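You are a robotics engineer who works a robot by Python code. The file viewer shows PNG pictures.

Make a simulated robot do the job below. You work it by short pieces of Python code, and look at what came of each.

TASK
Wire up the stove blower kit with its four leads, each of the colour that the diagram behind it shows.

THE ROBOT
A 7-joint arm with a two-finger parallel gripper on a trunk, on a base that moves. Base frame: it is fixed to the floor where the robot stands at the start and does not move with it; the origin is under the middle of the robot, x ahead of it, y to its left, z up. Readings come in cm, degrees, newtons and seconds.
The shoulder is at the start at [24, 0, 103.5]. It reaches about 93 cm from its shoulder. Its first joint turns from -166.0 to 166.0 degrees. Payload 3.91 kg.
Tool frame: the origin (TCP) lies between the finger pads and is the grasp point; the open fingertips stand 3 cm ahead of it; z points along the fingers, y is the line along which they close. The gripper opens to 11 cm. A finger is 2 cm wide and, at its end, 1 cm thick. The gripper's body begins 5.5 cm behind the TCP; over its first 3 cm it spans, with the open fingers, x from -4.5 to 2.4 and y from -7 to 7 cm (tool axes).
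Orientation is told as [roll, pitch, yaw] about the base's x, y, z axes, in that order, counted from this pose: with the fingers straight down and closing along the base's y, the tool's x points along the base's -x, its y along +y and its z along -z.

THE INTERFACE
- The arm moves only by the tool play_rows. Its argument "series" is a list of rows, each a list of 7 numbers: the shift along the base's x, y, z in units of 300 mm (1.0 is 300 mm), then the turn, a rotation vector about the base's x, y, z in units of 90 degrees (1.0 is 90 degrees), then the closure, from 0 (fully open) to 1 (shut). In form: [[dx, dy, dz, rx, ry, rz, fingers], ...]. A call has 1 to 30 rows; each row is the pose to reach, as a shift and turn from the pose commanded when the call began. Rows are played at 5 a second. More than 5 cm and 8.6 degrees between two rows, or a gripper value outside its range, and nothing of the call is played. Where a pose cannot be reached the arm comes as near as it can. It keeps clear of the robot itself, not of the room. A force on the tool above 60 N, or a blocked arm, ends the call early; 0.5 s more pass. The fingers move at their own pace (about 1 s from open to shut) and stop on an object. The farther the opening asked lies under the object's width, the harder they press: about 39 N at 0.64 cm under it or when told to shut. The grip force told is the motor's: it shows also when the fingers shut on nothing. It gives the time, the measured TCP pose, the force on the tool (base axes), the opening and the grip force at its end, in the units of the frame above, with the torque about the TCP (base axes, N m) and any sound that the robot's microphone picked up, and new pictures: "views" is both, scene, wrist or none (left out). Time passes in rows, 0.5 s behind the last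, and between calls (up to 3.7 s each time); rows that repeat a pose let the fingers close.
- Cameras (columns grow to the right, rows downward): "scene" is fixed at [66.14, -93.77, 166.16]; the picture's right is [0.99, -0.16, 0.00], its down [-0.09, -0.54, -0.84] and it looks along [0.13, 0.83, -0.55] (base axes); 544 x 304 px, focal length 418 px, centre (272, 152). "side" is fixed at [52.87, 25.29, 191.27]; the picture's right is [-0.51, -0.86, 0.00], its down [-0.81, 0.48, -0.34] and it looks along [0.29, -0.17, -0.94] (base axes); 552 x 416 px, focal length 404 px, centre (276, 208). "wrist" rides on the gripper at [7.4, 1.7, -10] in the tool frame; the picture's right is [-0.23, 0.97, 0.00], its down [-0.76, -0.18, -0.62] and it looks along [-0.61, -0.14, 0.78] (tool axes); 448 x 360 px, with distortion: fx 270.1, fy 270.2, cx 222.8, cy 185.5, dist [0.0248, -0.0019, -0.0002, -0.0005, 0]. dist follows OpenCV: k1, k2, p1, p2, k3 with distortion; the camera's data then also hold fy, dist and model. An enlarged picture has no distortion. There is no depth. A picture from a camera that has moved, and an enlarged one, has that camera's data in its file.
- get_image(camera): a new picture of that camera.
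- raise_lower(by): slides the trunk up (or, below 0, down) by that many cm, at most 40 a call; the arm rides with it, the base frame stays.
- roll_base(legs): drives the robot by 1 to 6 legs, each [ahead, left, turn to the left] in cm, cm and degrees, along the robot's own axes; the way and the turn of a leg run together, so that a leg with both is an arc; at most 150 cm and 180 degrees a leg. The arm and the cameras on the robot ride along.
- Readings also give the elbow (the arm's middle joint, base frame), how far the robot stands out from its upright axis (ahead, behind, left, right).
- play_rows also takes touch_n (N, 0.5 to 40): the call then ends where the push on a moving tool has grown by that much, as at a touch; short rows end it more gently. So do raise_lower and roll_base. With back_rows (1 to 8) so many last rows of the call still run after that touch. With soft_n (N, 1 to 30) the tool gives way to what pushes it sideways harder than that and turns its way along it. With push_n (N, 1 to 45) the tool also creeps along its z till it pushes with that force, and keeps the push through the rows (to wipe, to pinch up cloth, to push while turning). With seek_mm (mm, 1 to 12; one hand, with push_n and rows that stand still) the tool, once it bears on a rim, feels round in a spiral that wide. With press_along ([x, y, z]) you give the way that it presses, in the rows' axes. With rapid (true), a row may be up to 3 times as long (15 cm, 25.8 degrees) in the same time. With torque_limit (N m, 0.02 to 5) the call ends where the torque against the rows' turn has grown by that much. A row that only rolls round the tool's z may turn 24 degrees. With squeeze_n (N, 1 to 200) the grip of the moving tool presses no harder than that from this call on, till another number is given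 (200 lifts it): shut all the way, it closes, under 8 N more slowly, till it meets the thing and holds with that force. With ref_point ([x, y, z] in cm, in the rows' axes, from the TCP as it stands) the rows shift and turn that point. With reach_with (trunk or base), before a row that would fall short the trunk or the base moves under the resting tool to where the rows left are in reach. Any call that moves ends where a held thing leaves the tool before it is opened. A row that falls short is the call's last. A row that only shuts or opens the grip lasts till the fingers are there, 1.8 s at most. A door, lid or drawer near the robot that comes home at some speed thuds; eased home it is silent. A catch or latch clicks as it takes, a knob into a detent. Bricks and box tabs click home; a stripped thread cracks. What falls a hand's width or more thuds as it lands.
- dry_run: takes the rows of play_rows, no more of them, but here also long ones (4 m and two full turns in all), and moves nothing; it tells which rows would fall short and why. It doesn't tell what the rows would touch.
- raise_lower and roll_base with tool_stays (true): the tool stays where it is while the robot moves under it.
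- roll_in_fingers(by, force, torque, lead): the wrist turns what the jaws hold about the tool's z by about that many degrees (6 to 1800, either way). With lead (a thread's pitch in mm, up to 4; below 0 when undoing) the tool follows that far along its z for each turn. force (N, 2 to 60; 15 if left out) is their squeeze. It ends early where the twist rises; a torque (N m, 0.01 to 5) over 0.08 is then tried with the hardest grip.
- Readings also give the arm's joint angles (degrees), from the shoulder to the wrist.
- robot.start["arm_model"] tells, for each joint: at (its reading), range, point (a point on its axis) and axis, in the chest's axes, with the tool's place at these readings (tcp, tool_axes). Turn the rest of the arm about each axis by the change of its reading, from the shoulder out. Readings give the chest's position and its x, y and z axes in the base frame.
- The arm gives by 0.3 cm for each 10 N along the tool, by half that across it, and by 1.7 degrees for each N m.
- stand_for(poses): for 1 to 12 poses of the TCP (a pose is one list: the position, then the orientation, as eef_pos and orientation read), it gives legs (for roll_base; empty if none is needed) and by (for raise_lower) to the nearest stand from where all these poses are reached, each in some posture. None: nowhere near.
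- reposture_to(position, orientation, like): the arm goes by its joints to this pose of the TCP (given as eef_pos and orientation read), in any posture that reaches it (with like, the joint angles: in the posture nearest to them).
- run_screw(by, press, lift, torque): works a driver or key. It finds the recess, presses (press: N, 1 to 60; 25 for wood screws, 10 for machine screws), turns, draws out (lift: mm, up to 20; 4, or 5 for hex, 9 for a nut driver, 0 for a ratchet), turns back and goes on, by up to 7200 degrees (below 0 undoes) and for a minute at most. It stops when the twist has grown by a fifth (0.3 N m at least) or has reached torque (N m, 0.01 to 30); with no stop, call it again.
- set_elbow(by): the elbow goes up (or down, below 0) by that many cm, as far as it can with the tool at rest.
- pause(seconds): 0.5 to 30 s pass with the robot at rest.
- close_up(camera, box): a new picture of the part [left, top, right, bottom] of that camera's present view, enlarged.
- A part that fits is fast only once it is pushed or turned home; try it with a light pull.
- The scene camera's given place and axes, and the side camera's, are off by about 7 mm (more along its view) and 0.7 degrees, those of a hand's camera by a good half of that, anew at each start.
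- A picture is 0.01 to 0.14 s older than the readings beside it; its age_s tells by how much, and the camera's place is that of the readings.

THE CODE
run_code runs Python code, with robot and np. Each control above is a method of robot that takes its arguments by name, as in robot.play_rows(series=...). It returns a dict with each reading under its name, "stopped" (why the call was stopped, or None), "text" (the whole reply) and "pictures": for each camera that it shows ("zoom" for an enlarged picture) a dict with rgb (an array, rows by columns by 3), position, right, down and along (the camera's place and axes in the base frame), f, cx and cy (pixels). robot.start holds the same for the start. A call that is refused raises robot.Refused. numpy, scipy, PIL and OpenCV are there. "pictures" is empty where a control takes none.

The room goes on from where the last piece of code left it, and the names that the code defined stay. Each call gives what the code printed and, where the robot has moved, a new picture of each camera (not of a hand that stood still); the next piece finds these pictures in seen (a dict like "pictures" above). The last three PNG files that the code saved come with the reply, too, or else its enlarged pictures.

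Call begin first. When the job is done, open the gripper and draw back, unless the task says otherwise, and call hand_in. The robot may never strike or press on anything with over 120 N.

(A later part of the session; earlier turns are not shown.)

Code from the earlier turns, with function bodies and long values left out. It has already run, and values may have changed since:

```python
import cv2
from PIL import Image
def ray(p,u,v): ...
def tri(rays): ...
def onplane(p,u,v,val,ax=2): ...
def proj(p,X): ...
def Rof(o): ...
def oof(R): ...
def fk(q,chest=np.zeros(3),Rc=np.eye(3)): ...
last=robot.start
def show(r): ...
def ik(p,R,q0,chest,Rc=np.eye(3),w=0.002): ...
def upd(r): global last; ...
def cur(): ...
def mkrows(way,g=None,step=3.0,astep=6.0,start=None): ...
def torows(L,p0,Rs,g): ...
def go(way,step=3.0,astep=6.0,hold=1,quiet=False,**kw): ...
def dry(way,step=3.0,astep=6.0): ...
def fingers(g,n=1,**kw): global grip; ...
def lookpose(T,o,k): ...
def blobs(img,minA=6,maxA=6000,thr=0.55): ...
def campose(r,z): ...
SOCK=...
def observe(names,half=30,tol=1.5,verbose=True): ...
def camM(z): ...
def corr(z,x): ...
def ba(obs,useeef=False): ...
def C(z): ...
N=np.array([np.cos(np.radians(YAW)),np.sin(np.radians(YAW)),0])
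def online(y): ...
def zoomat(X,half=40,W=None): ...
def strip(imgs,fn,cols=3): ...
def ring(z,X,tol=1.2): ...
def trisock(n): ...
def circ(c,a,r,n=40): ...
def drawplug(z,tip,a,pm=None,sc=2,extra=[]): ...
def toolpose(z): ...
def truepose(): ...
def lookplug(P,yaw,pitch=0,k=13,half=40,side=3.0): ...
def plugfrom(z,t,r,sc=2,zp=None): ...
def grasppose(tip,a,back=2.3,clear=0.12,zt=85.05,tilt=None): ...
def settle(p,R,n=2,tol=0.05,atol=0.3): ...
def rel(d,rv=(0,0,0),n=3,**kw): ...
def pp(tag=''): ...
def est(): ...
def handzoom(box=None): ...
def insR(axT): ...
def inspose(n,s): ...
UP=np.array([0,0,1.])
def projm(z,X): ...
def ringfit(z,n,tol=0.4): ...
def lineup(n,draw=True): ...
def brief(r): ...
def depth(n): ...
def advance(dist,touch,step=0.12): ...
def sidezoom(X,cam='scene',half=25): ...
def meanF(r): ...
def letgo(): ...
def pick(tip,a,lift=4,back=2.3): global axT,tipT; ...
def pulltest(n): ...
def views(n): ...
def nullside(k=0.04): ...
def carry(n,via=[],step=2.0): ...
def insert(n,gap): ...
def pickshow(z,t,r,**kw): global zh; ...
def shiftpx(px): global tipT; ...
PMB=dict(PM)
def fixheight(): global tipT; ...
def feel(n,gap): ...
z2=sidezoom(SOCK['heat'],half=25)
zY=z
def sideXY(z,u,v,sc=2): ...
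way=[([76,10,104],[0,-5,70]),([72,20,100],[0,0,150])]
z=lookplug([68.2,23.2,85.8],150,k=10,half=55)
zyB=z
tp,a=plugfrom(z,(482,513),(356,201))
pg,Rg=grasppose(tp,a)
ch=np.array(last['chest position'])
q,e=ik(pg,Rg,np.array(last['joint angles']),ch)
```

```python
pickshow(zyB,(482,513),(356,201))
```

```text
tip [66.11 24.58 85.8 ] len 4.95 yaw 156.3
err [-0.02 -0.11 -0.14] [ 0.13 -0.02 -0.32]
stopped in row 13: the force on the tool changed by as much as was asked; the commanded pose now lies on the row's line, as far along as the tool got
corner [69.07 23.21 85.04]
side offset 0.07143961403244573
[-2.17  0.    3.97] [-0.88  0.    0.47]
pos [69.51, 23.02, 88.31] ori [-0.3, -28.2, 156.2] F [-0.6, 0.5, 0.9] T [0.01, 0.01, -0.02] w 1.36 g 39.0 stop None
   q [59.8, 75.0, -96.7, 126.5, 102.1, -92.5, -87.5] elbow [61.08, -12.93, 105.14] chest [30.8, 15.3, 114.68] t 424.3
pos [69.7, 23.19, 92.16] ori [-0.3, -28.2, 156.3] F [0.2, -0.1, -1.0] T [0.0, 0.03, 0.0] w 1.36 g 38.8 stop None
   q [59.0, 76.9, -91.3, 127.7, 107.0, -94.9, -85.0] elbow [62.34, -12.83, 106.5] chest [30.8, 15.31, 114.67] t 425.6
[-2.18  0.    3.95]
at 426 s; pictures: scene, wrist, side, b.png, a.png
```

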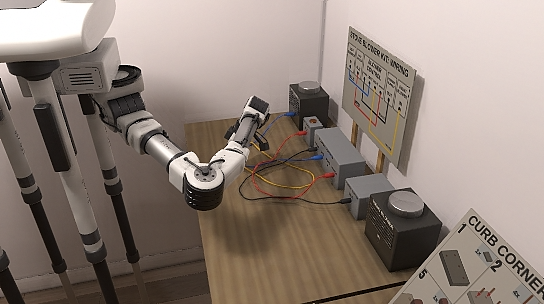

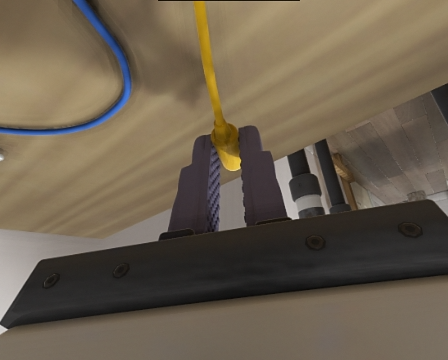

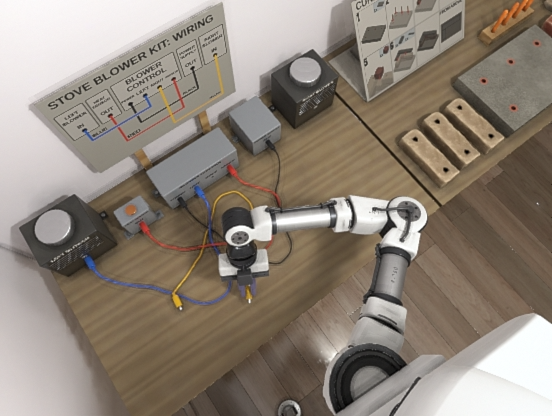

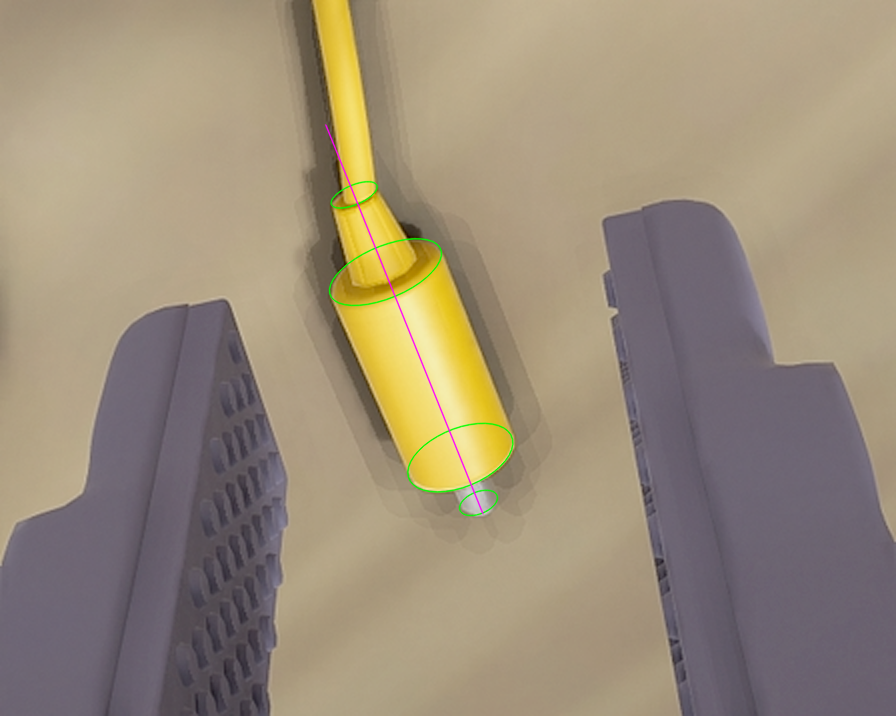

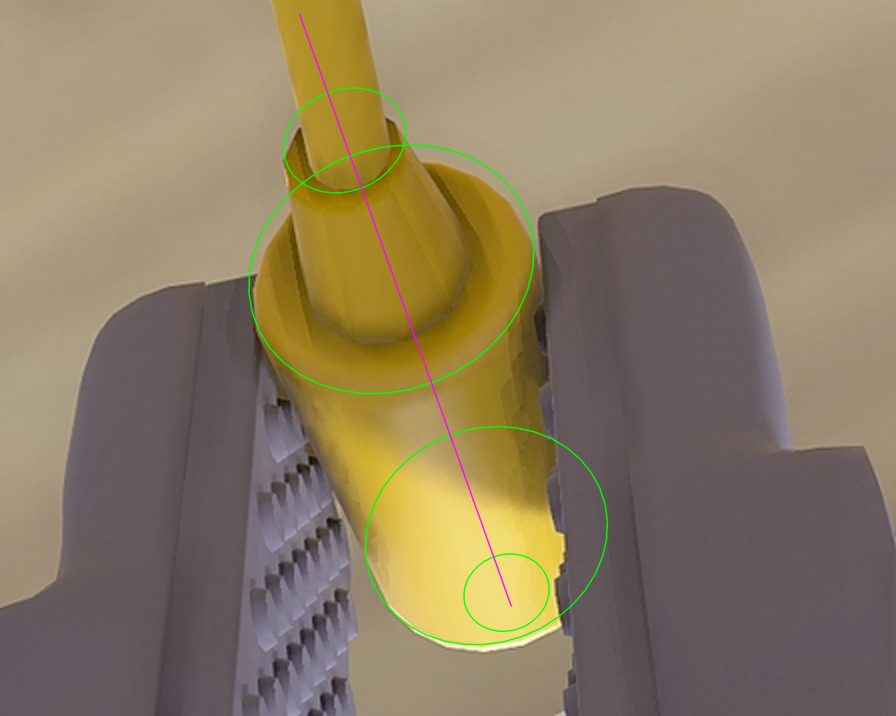

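```python
shiftpx(9)
def overview():
    z=robot.close_up(camera='side',box=[80,110,400,340])['pictures']['zoom']
    Image.fromarray(cv2.resize(z['rgb'],None,fx=2,fy=2,interpolation=cv2.INTER_CUBIC)).save('c.png')
    z=robot.close_up(camera='scene',box=[190,100,400,270])['pictures']['zoom']
    Image.fromarray(cv2.resize(z['rgb'],None,fx=2,fy=2,interpolation=cv2.INTER_CUBIC)).save('b.png')
way=[([68,15,96],[0,-28,140]),([67,0,97],[0,-28,110]),([68,-16,98],[0,-28,70])]
dry(way)
go(way,step=2,touch_n=3)
overview()
```

```text
[-2.22  0.    3.93]
every row is in reach
pos [67.95, -15.92, 97.96] ori [0.5, -28.0, 69.9] F [-0.3, -0.6, 0.0] T [-0.02, -0.03, 0.01] w 1.36 g 39.3 stop None
   q [113.5, 80.7, -81.6, 110.1, 111.0, -93.1, -71.2] elbow [29.81, -18.89, 109.6] chest [30.75, 15.33, 114.89] t 442.4
at 442 s; pictures: scene, wrist, side, c.png, b.png
```

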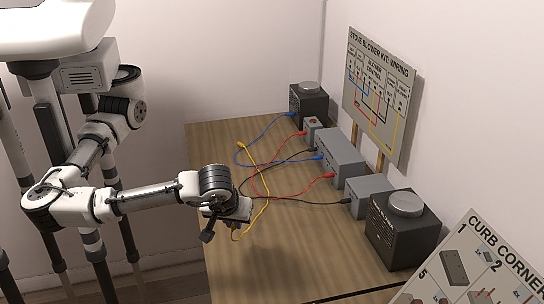

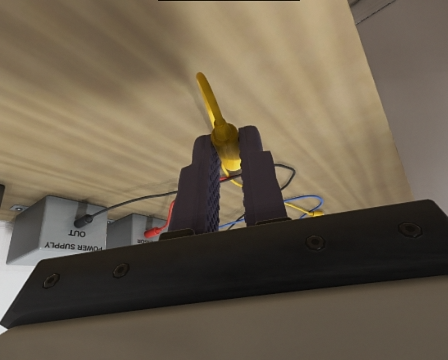

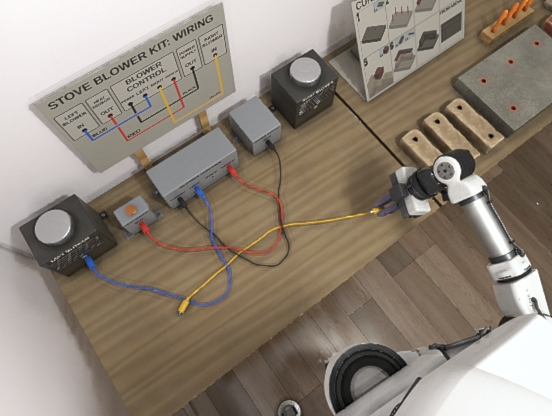

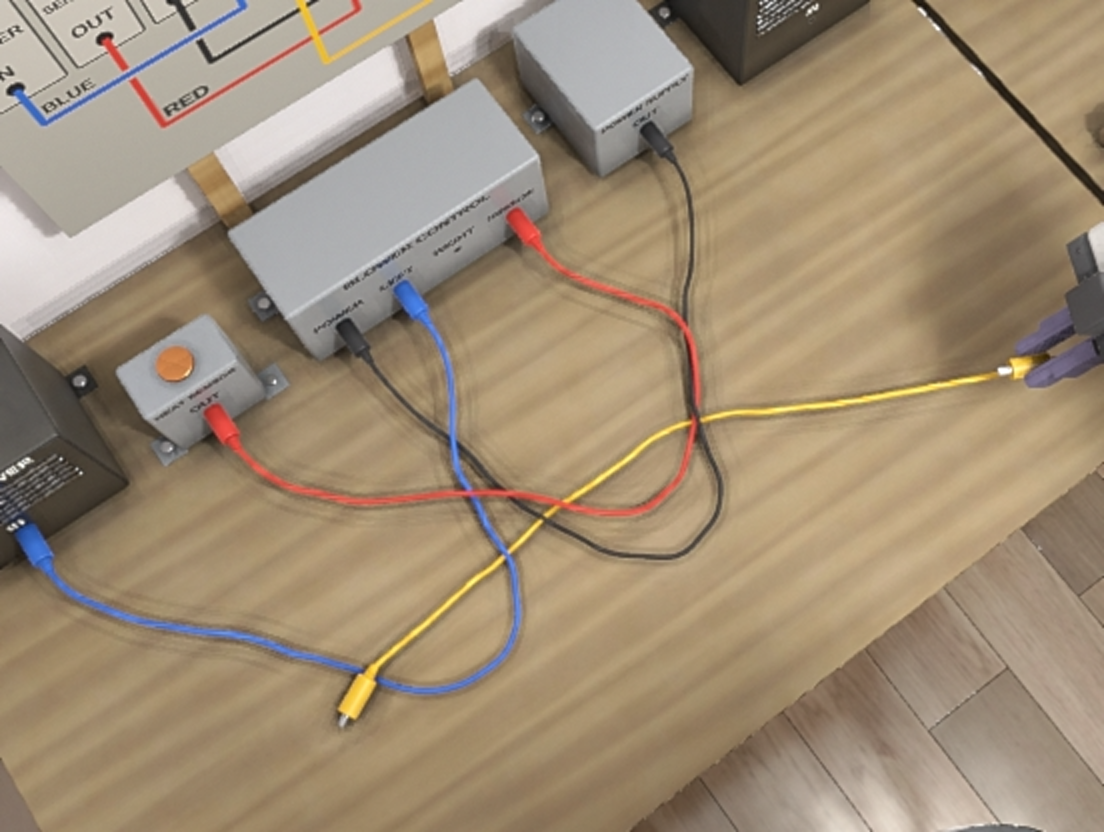

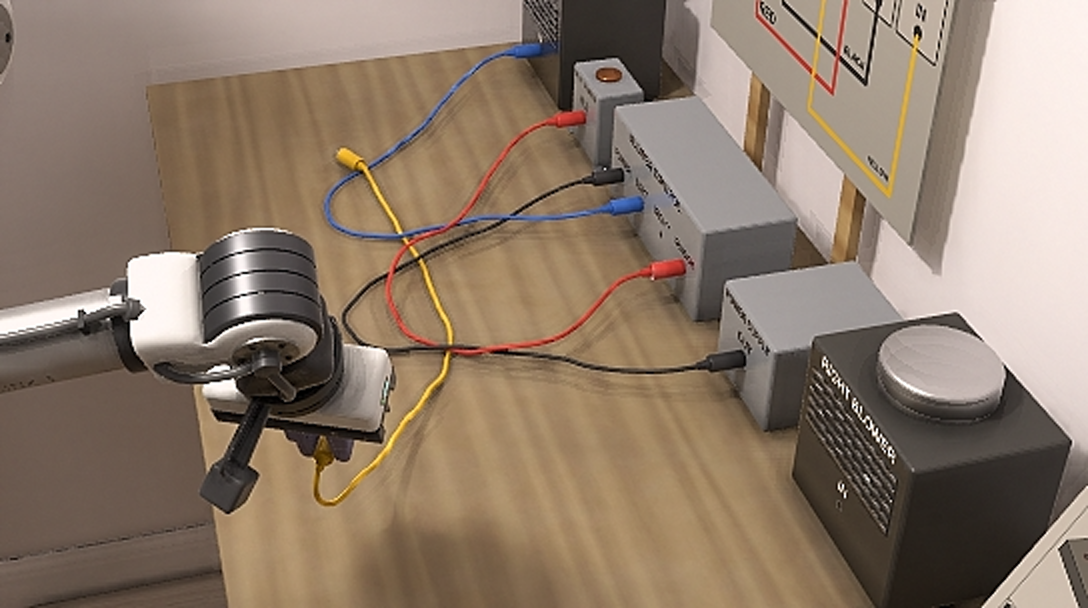

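```python
way=[([62,-14,108],[0,-28,50]),([59,-4,121],[0,-28,30])]
dry(way)
go(way,step=2,touch_n=3)
overview()
```

```text
every row is in reach
pos [58.95, -3.97, 121.12] ori [-0.3, -28.0, 30.5] F [-0.3, 0.1, -0.1] T [-0.03, 0.0, -0.04] w 1.36 g 38.8 stop None
   q [114.4, 83.4, -35.2, 131.0, 128.4, -105.5, -1.2] elbow [27.96, -18.43, 112.56] chest [30.89, 15.24, 114.08] t 454.9
at 455 s; pictures: scene, wrist, side, c.png, b.png
```

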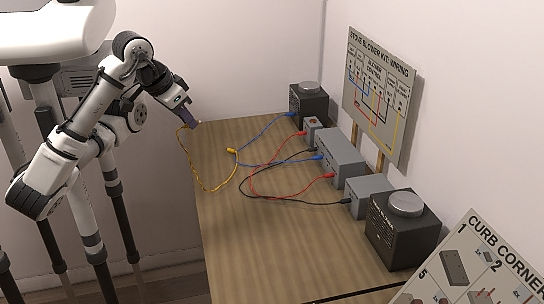

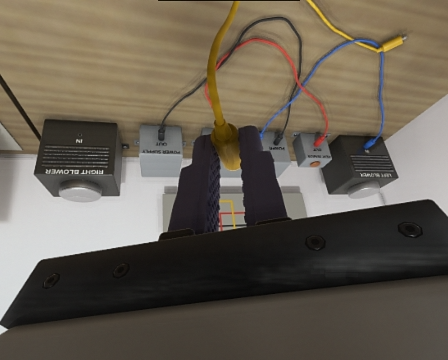

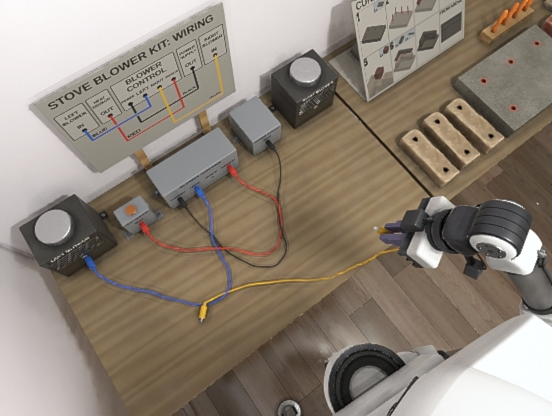

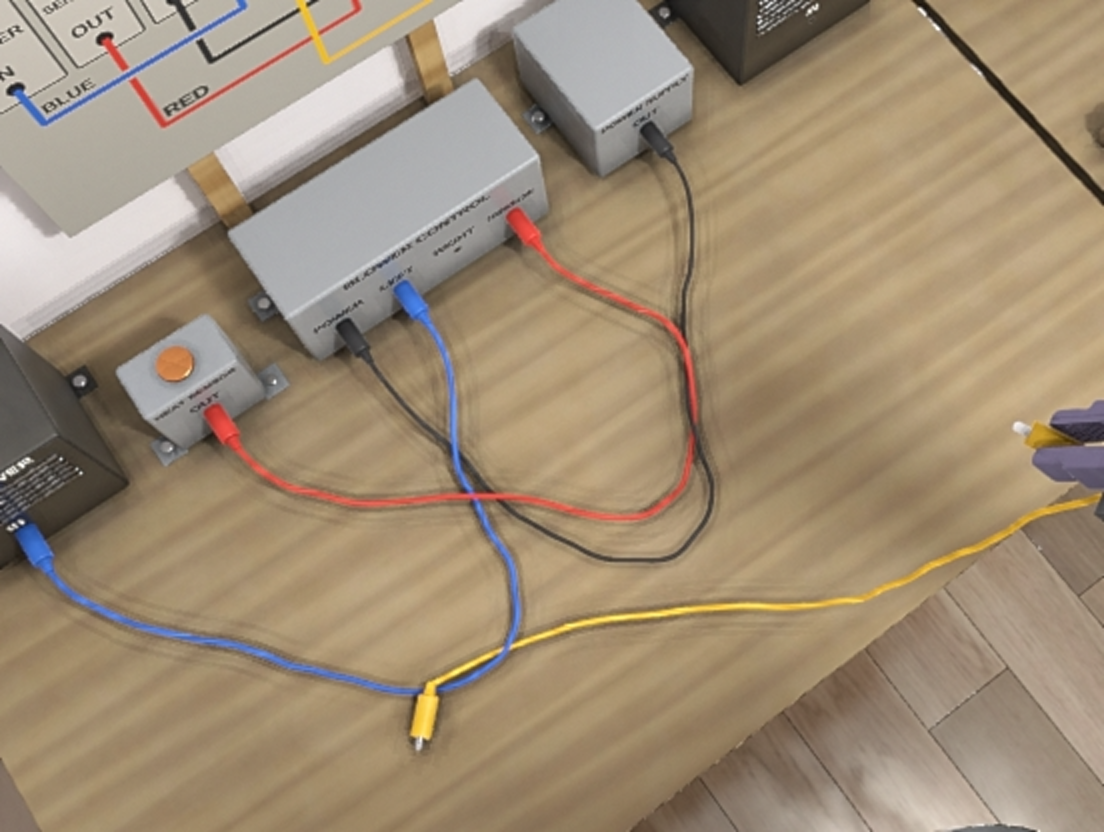

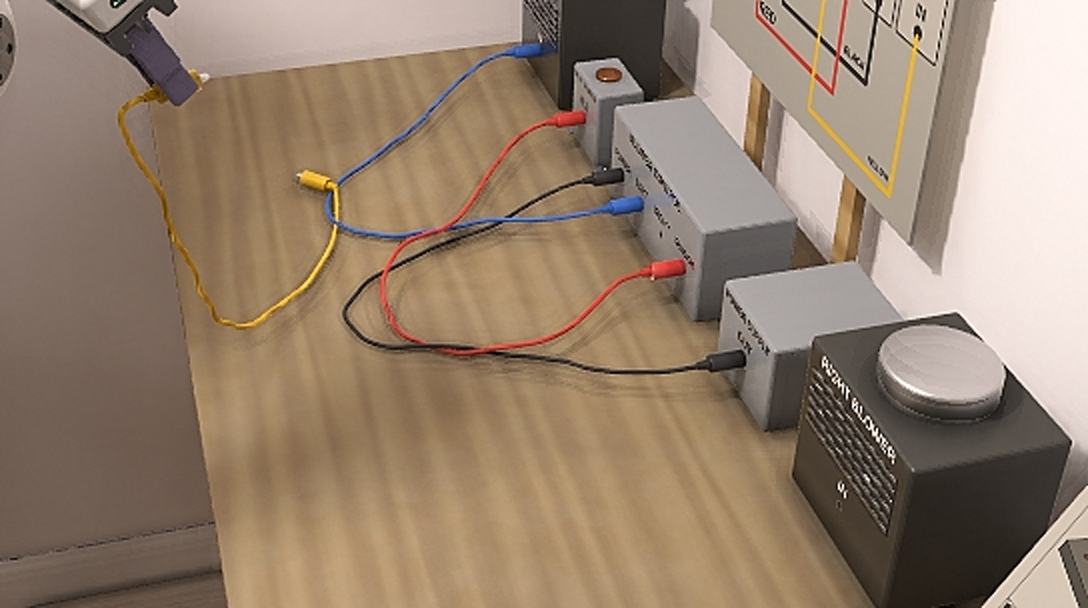

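```python
way=[([70,-14,121],[0,-28,15]),([72,-24,120],[0,-28,0])]
dry(way)
go(way,step=2,touch_n=3)
overview()
```

```text
every row is in reach
pos [72.38, -24.08, 119.77] ori [0.2, -28.0, -0.7] F [-0.1, 0.4, -1.3] T [0.01, -0.01, -0.05] w 1.36 g 39.2 stop None
   q [109.2, 95.9, -58.1, 101.4, 104.7, -91.7, -1.5] elbow [31.99, -19.31, 119.61] chest [30.76, 15.3, 113.93] t 465.3
at 465 s; pictures: scene, wrist, side, c.png, b.png
```

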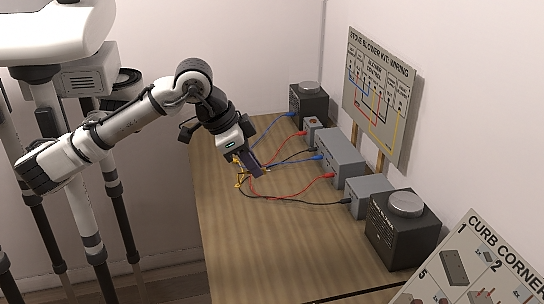

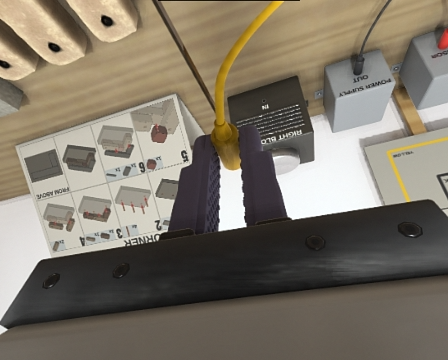

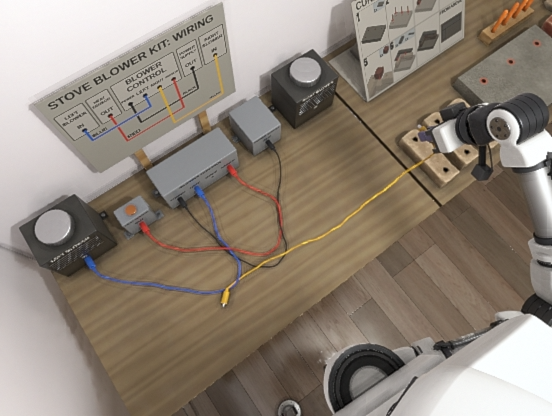

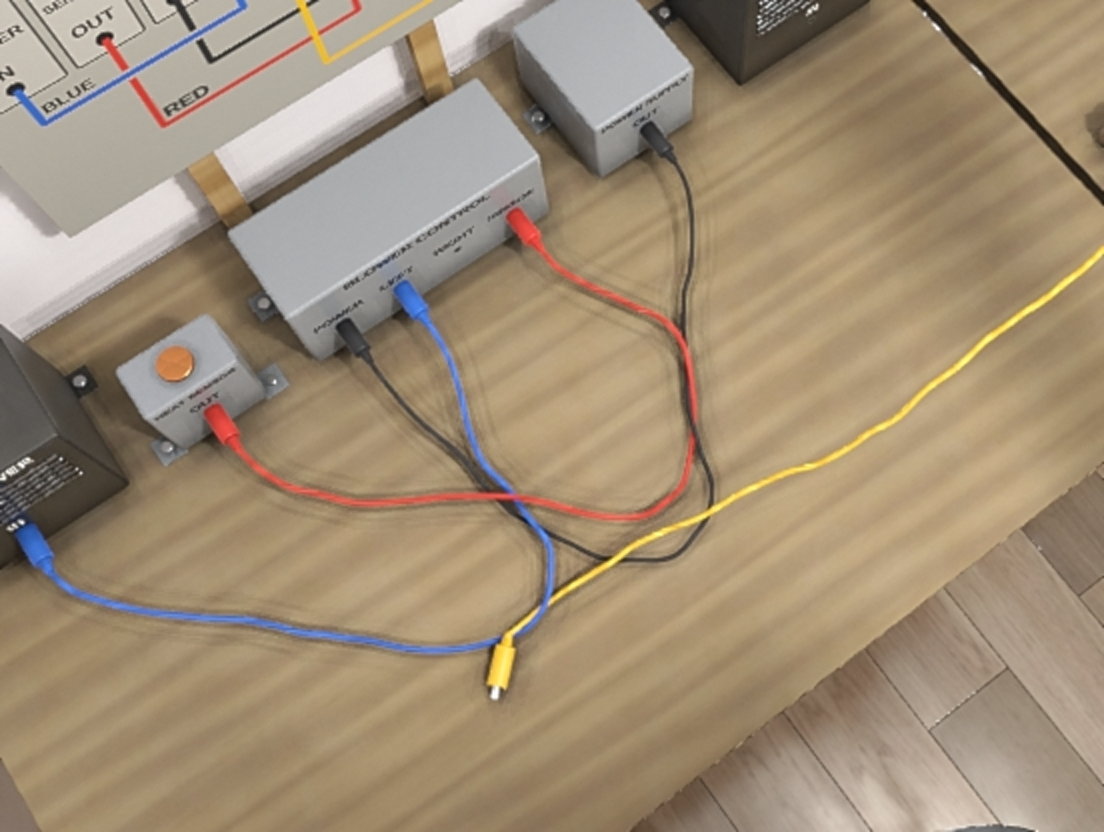

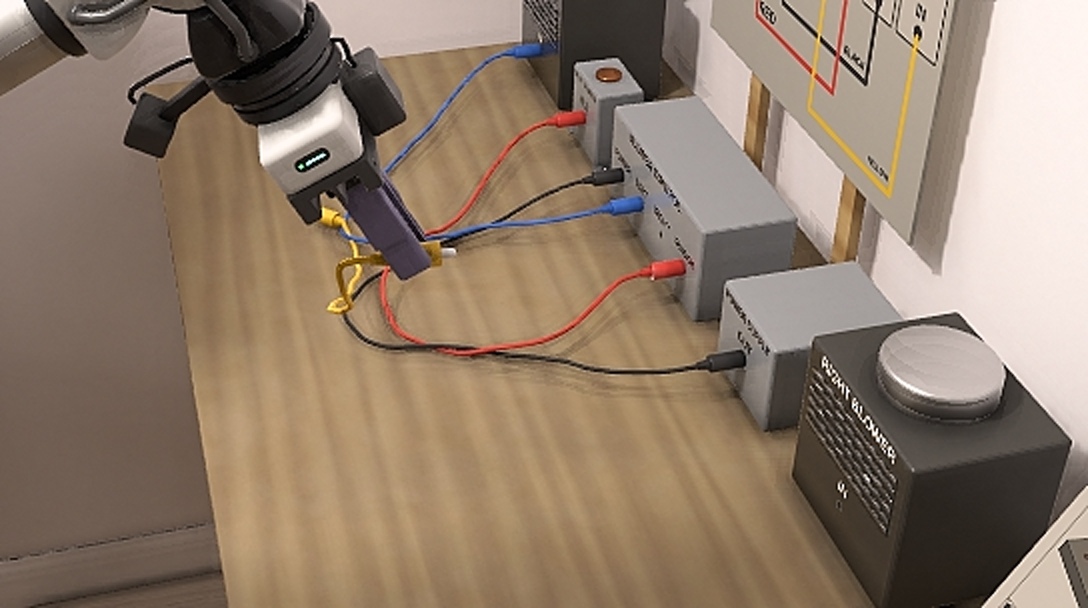

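```python
print(meanF(rel([0,0,0],n=8)))
for y in [-27,-30]:
    r=go([([70,y,119.8],[0,-28,0])],step=1,touch_n=2.5,quiet=True)
    f=meanF(rel([0,0,0],n=8));print(y,f)
    if r['stopped'] or np.linalg.norm(f)>1.5: break
overview()
```

```text
[ 0.09  0.12 -0.39]
-27 [ 0.19  0.07 -0.21]
-30 [ 0.08  0.22 -0.31]
at 475 s; pictures: scene, wrist, side, c.png, b.png
```

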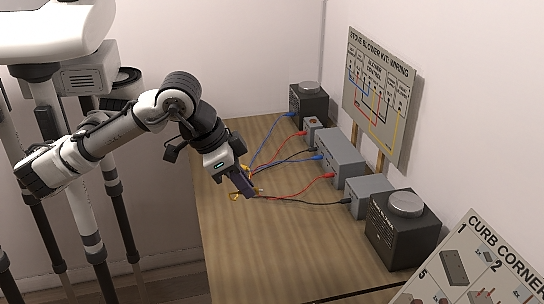

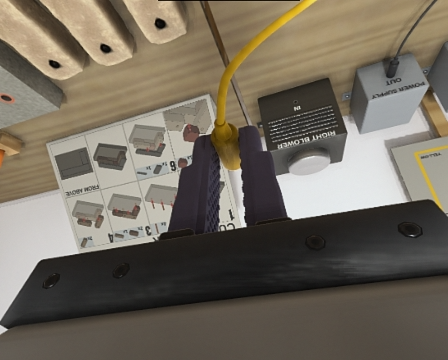

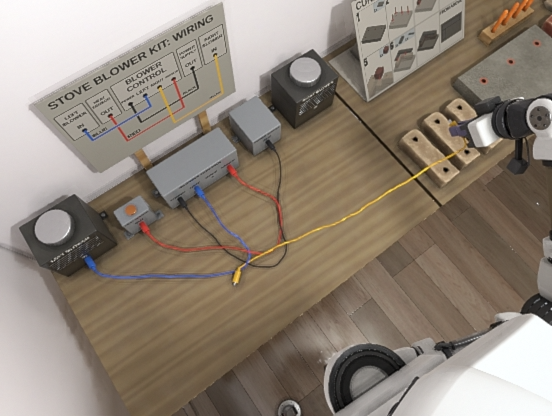

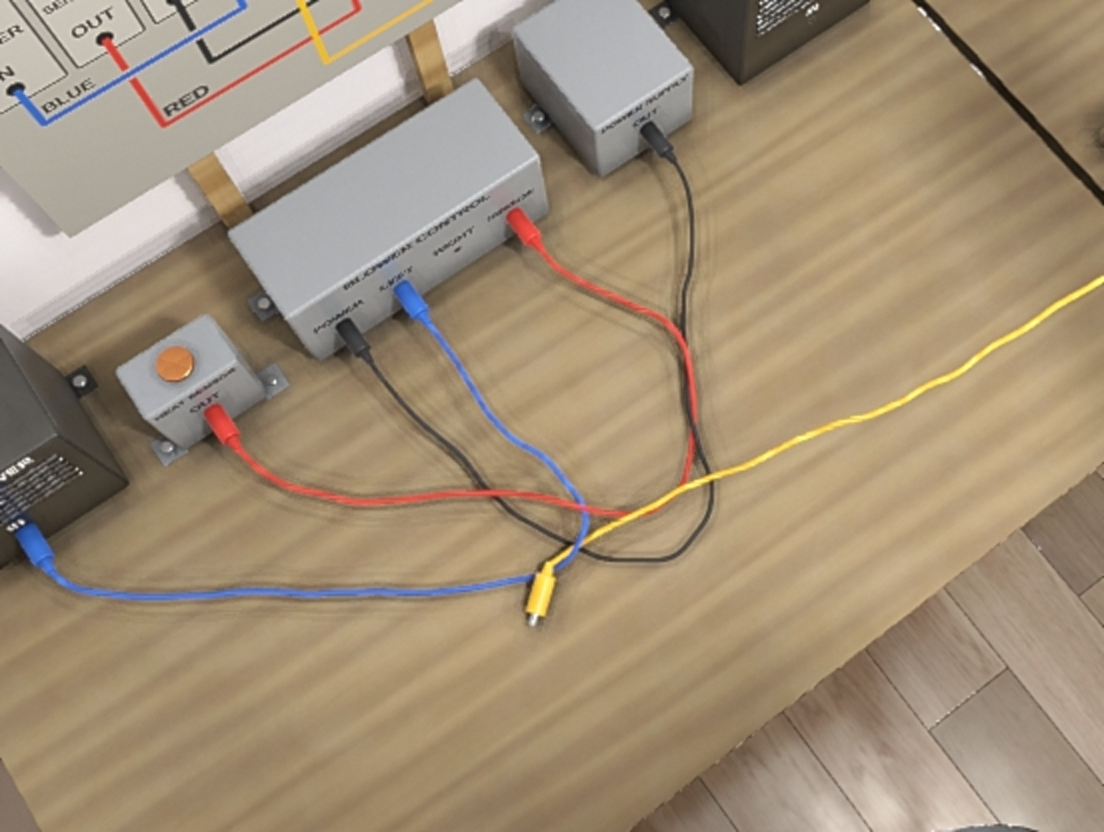

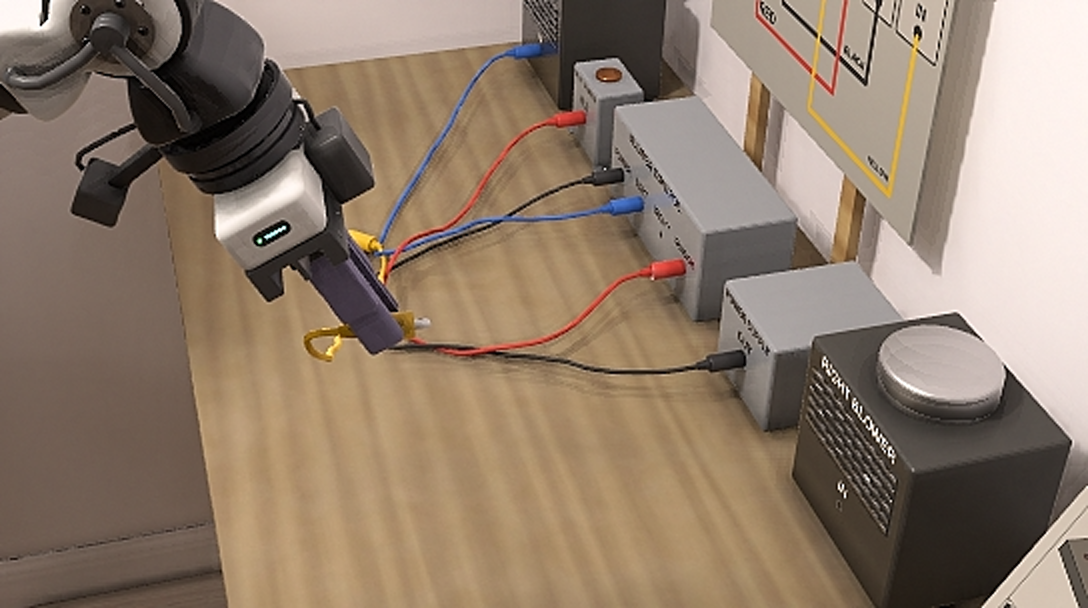

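```python
za=robot.close_up(camera='side',box=[205,235,295,300])['pictures']['zoom']
zb=robot.close_up(camera='scene',box=[225,150,300,195])['pictures']['zoom']
strip([za['rgb'],zb['rgb']],'a.png')
```

```text
at 475 s; pictures: a.png
```

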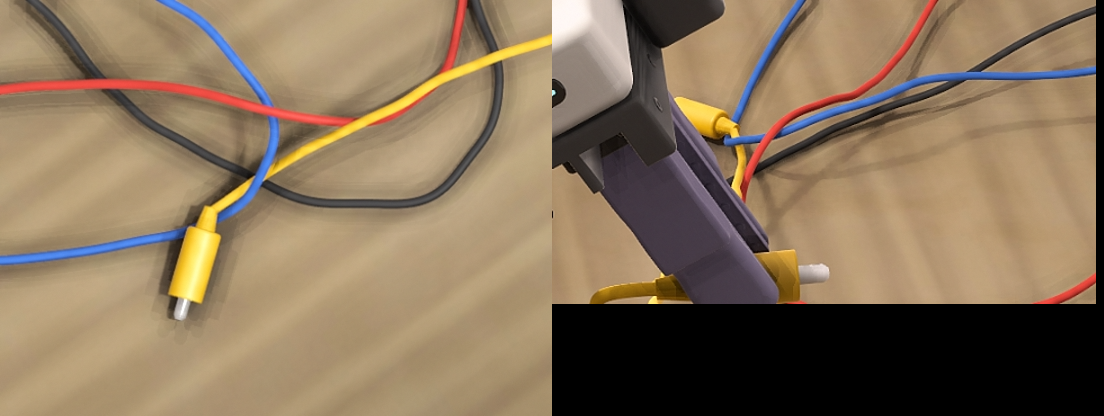

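```python
for P in [[68,-34,117],[66,-38,114]]:
    r=go([(P,[0,-28,0])],step=1,touch_n=2.5,quiet=True)
    f=meanF(rel([0,0,0],n=8));print(P,f)
    if r['stopped'] or np.linalg.norm(f)>1.2: break
show(last)
overview()
```

```text
[68, -34, 117] [ 0.05  0.54 -0.32]
[66, -38, 114] [ 0.09  0.71 -0.22]
pos [65.72, -37.93, 114.08] ori [0.3, -28.1, -0.1] F [-0.3, 0.1, -0.9] T [0.02, -0.02, -0.04] w 1.36 g 39.2 stop None
   q [112.1, 90.2, -61.7, 83.0, 100.3, -93.2, -25.9] elbow [29.84, -18.94, 115.52] chest [30.78, 15.3, 113.65] t 484.8
at 485 s; pictures: scene, wrist, side, c.png, b.png
```

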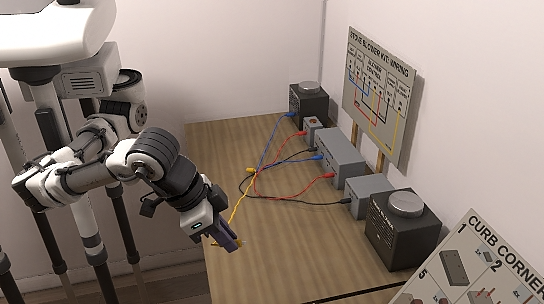

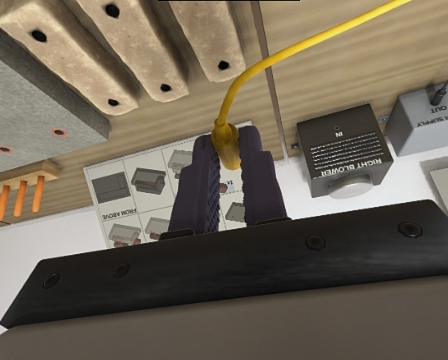

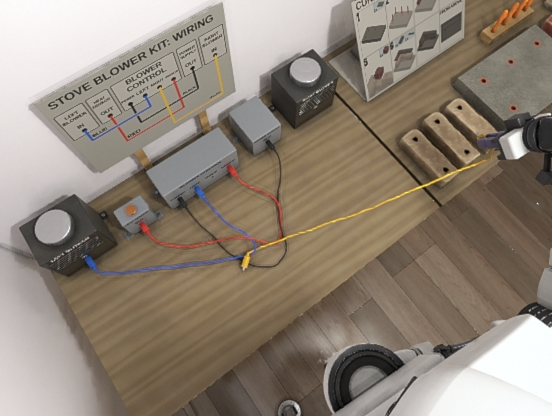

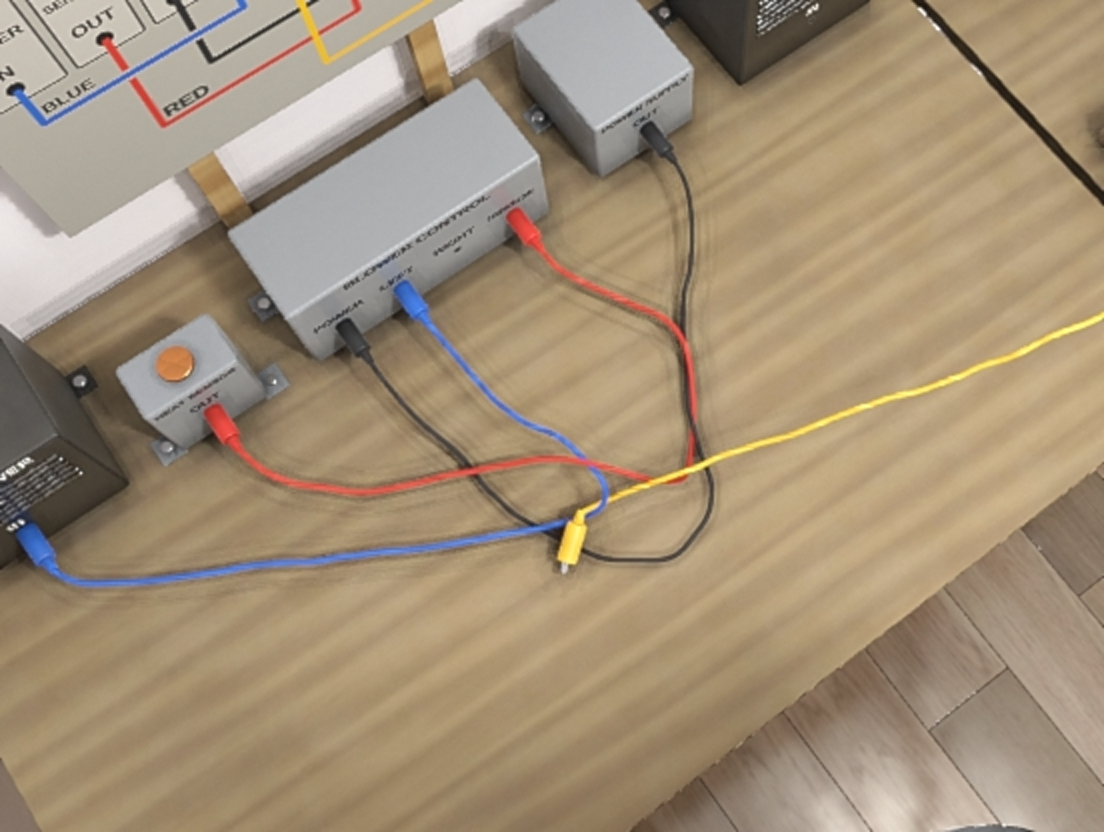

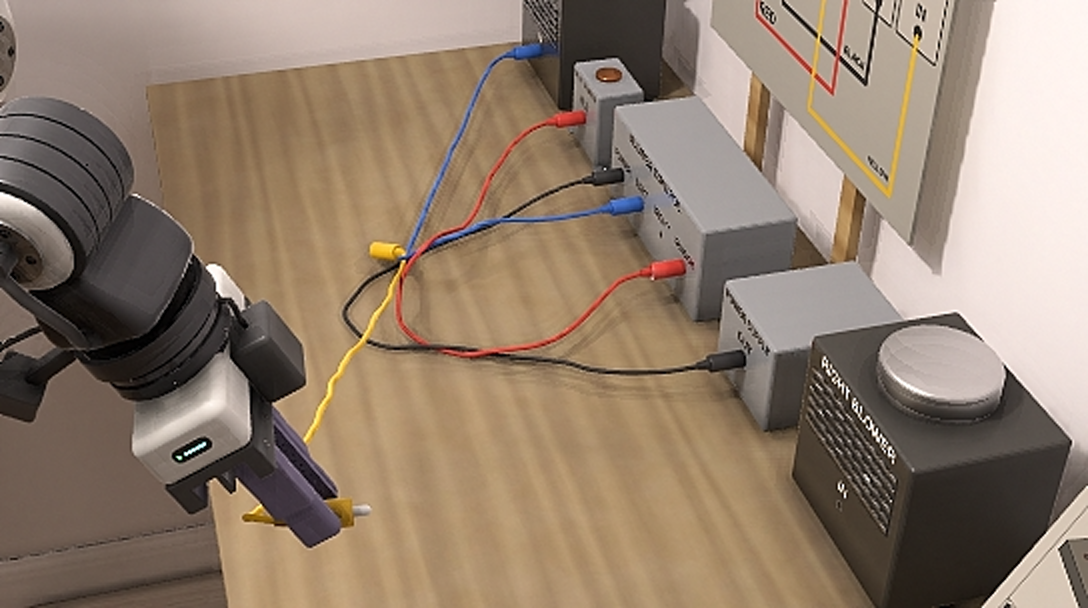

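```python
for i in range(5):
    r=rel([-0.2,-1.0,0],n=3,touch_n=2.5)
    f=meanF(rel([0,0,0],n=10));print(i,f,r['stopped'],'heard' in r['text'])
    if r['stopped'] or np.linalg.norm(f)>1.5 or f[1]<0.3: break
show(last)
overview()
```

```text
0 [ 0.24 -0.02 -0.13] None False
pos [65.65, -39.11, 114.08] ori [0.3, -28.1, -0.1] F [1.1, 0.0, -0.3] T [0.01, -0.01, 0.0] w 1.36 g 38.9 stop None
   q [111.3, 90.4, -61.7, 80.5, 99.9, -93.6, -27.6] elbow [30.68, -19.3, 115.32] chest [30.78, 15.29, 113.65] t 488.3
at 488 s; pictures: scene, wrist, side, c.png, b.png
```

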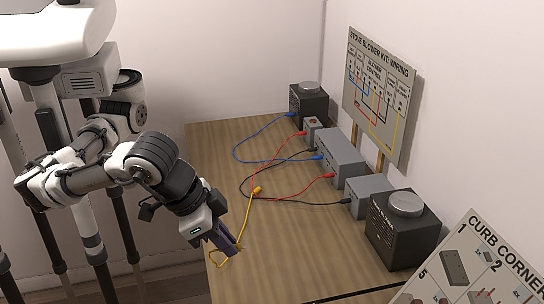

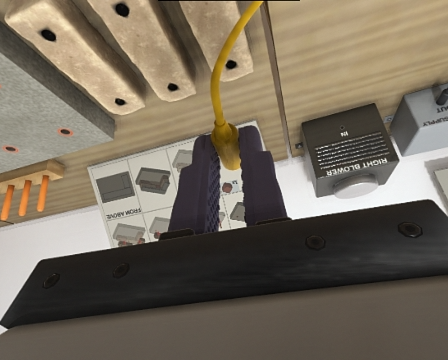

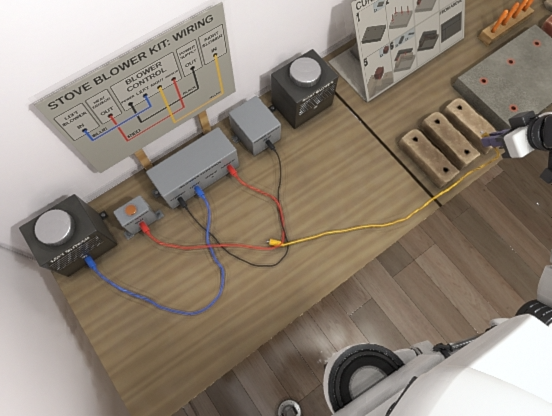

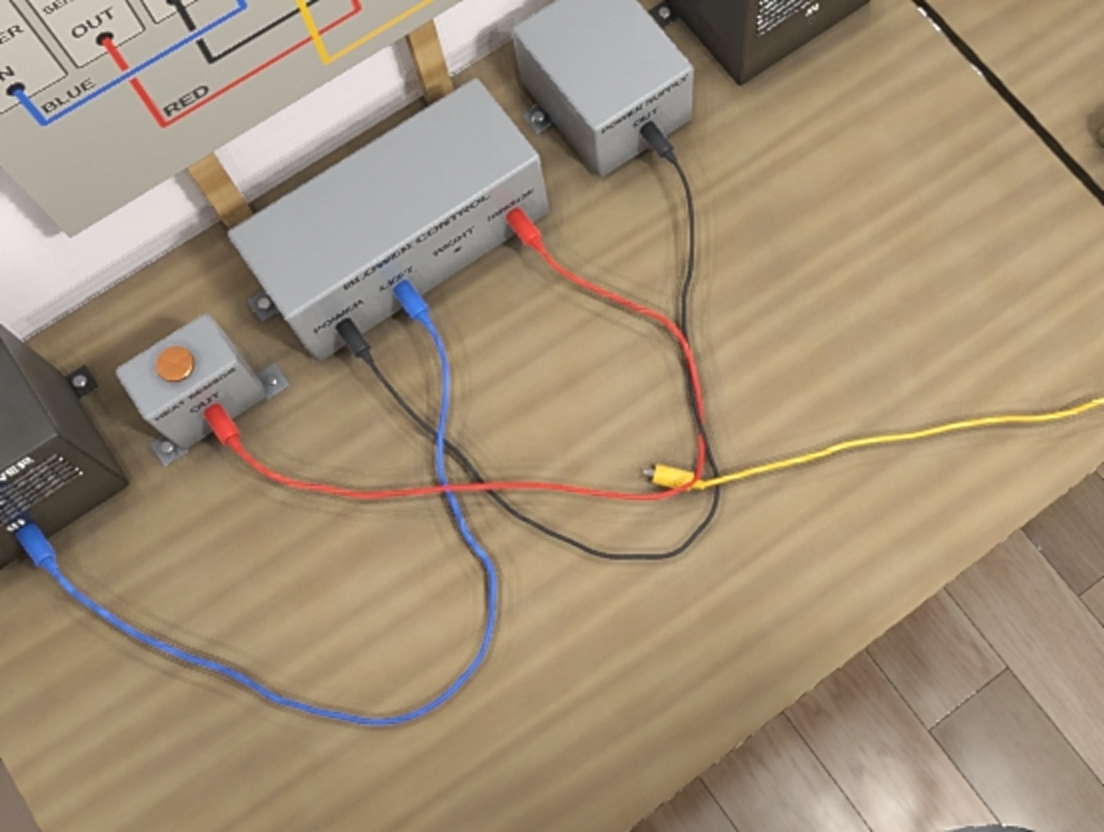

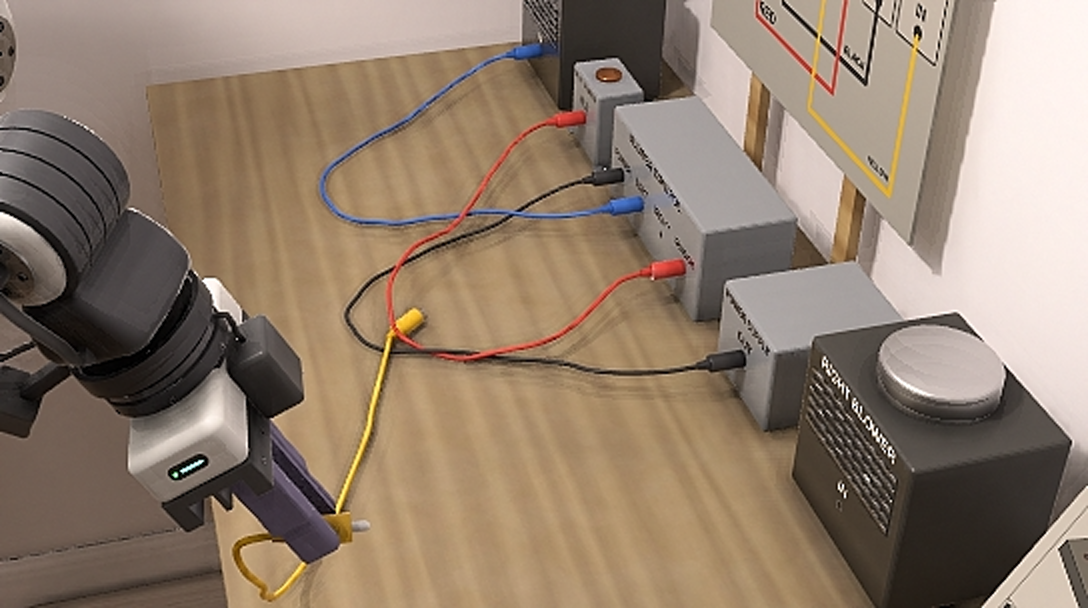

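```python
way=[([73,-36,124],[0,-28,0]),([75,-35,131],[0,-28,0])]
dry(way)
go(way,step=1.5,touch_n=2.5)
print(meanF(rel([0,0,0],n=8)))
overview()
```

```text
every row is in reach
pos [74.83, -34.77, 130.82] ori [-0.1, -28.1, -0.2] F [0.2, -0.1, -0.1] T [0.0, 0.0, -0.02] w 1.36 g 39.3 stop None
   q [93.9, 109.2, -57.6, 59.3, 104.8, -101.6, -22.4] elbow [41.47, -18.35, 127.04] chest [30.74, 15.25, 113.51] t 496.8
[ 0.17  0.22 -0.35]
at 499 s; pictures: scene, wrist, side, c.png, b.png
```

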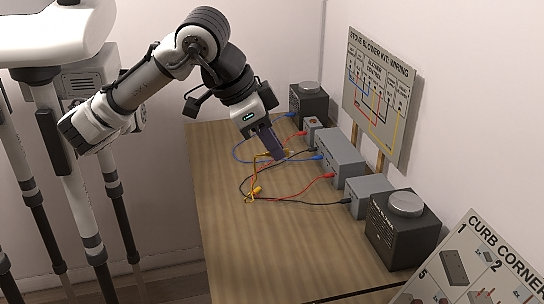

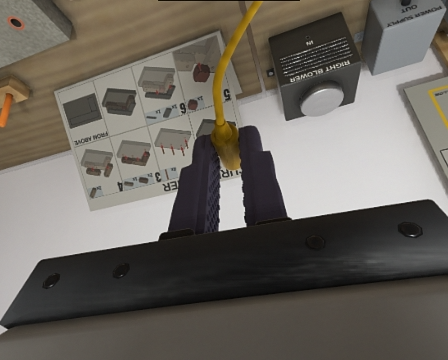

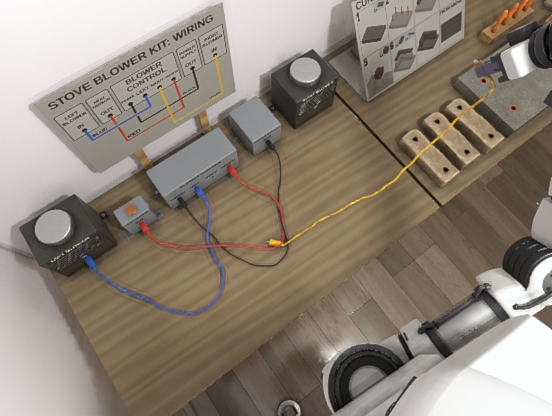

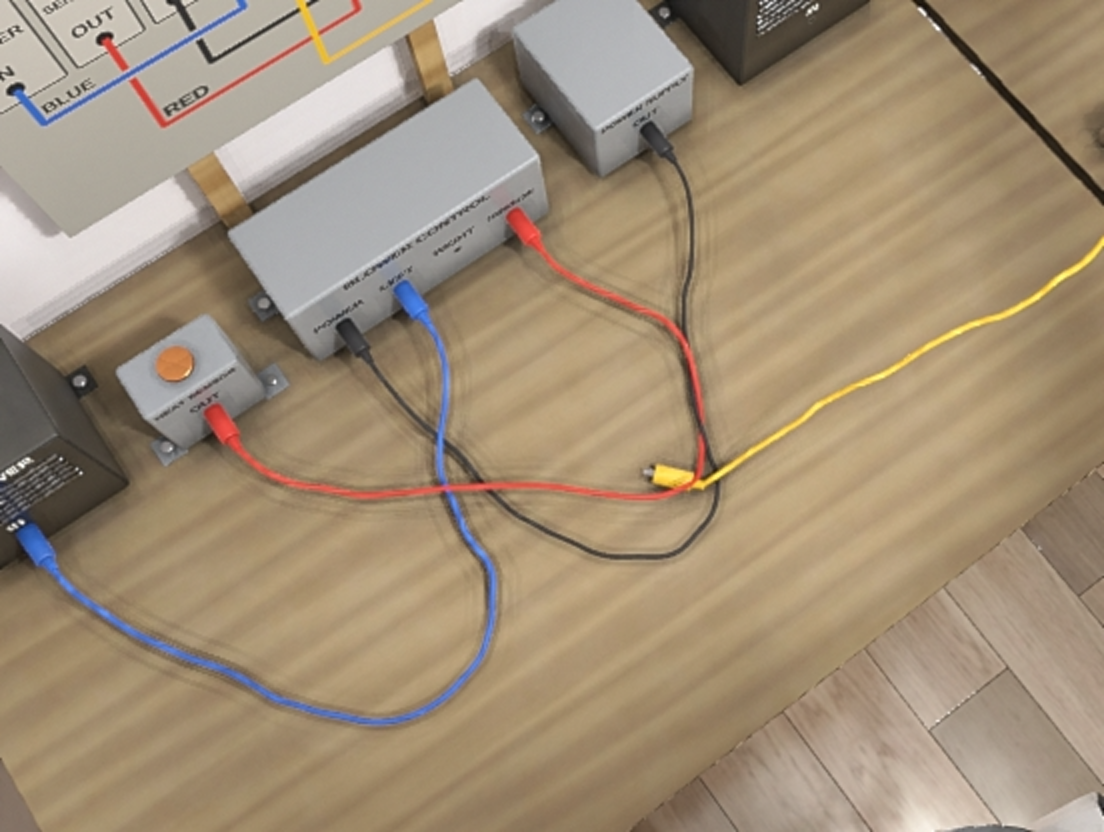

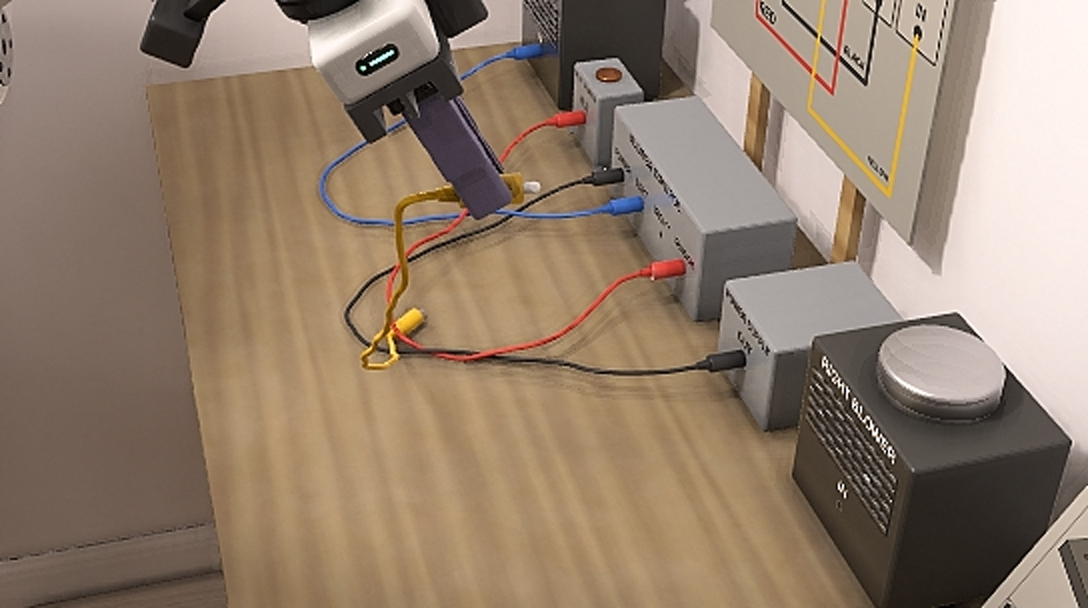

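```python
way=[([74,-37,130.5],[0,-40,-35]),([73,-46,130],[0,-48,-55])]
dry(way)
go(way,step=1.5,touch_n=2.0)
print(meanF(rel([0,0,0],n=8)))
overview()
```

```text
every row is in reach
pos [73.23, -46.14, 130.16] ori [0.1, -47.9, -54.8] F [-0.2, -0.2, -1.2] T [0.02, -0.02, -0.04] w 1.36 g 39.0 stop None
   q [102.3, 108.7, -65.9, 72.0, 78.4, -75.9, 28.6] elbow [36.93, -18.2, 126.13] chest [30.7, 15.22, 113.43] t 503.9
[-0.11  0.09 -0.15]
at 506 s; pictures: scene, wrist, side, c.png, b.png
```

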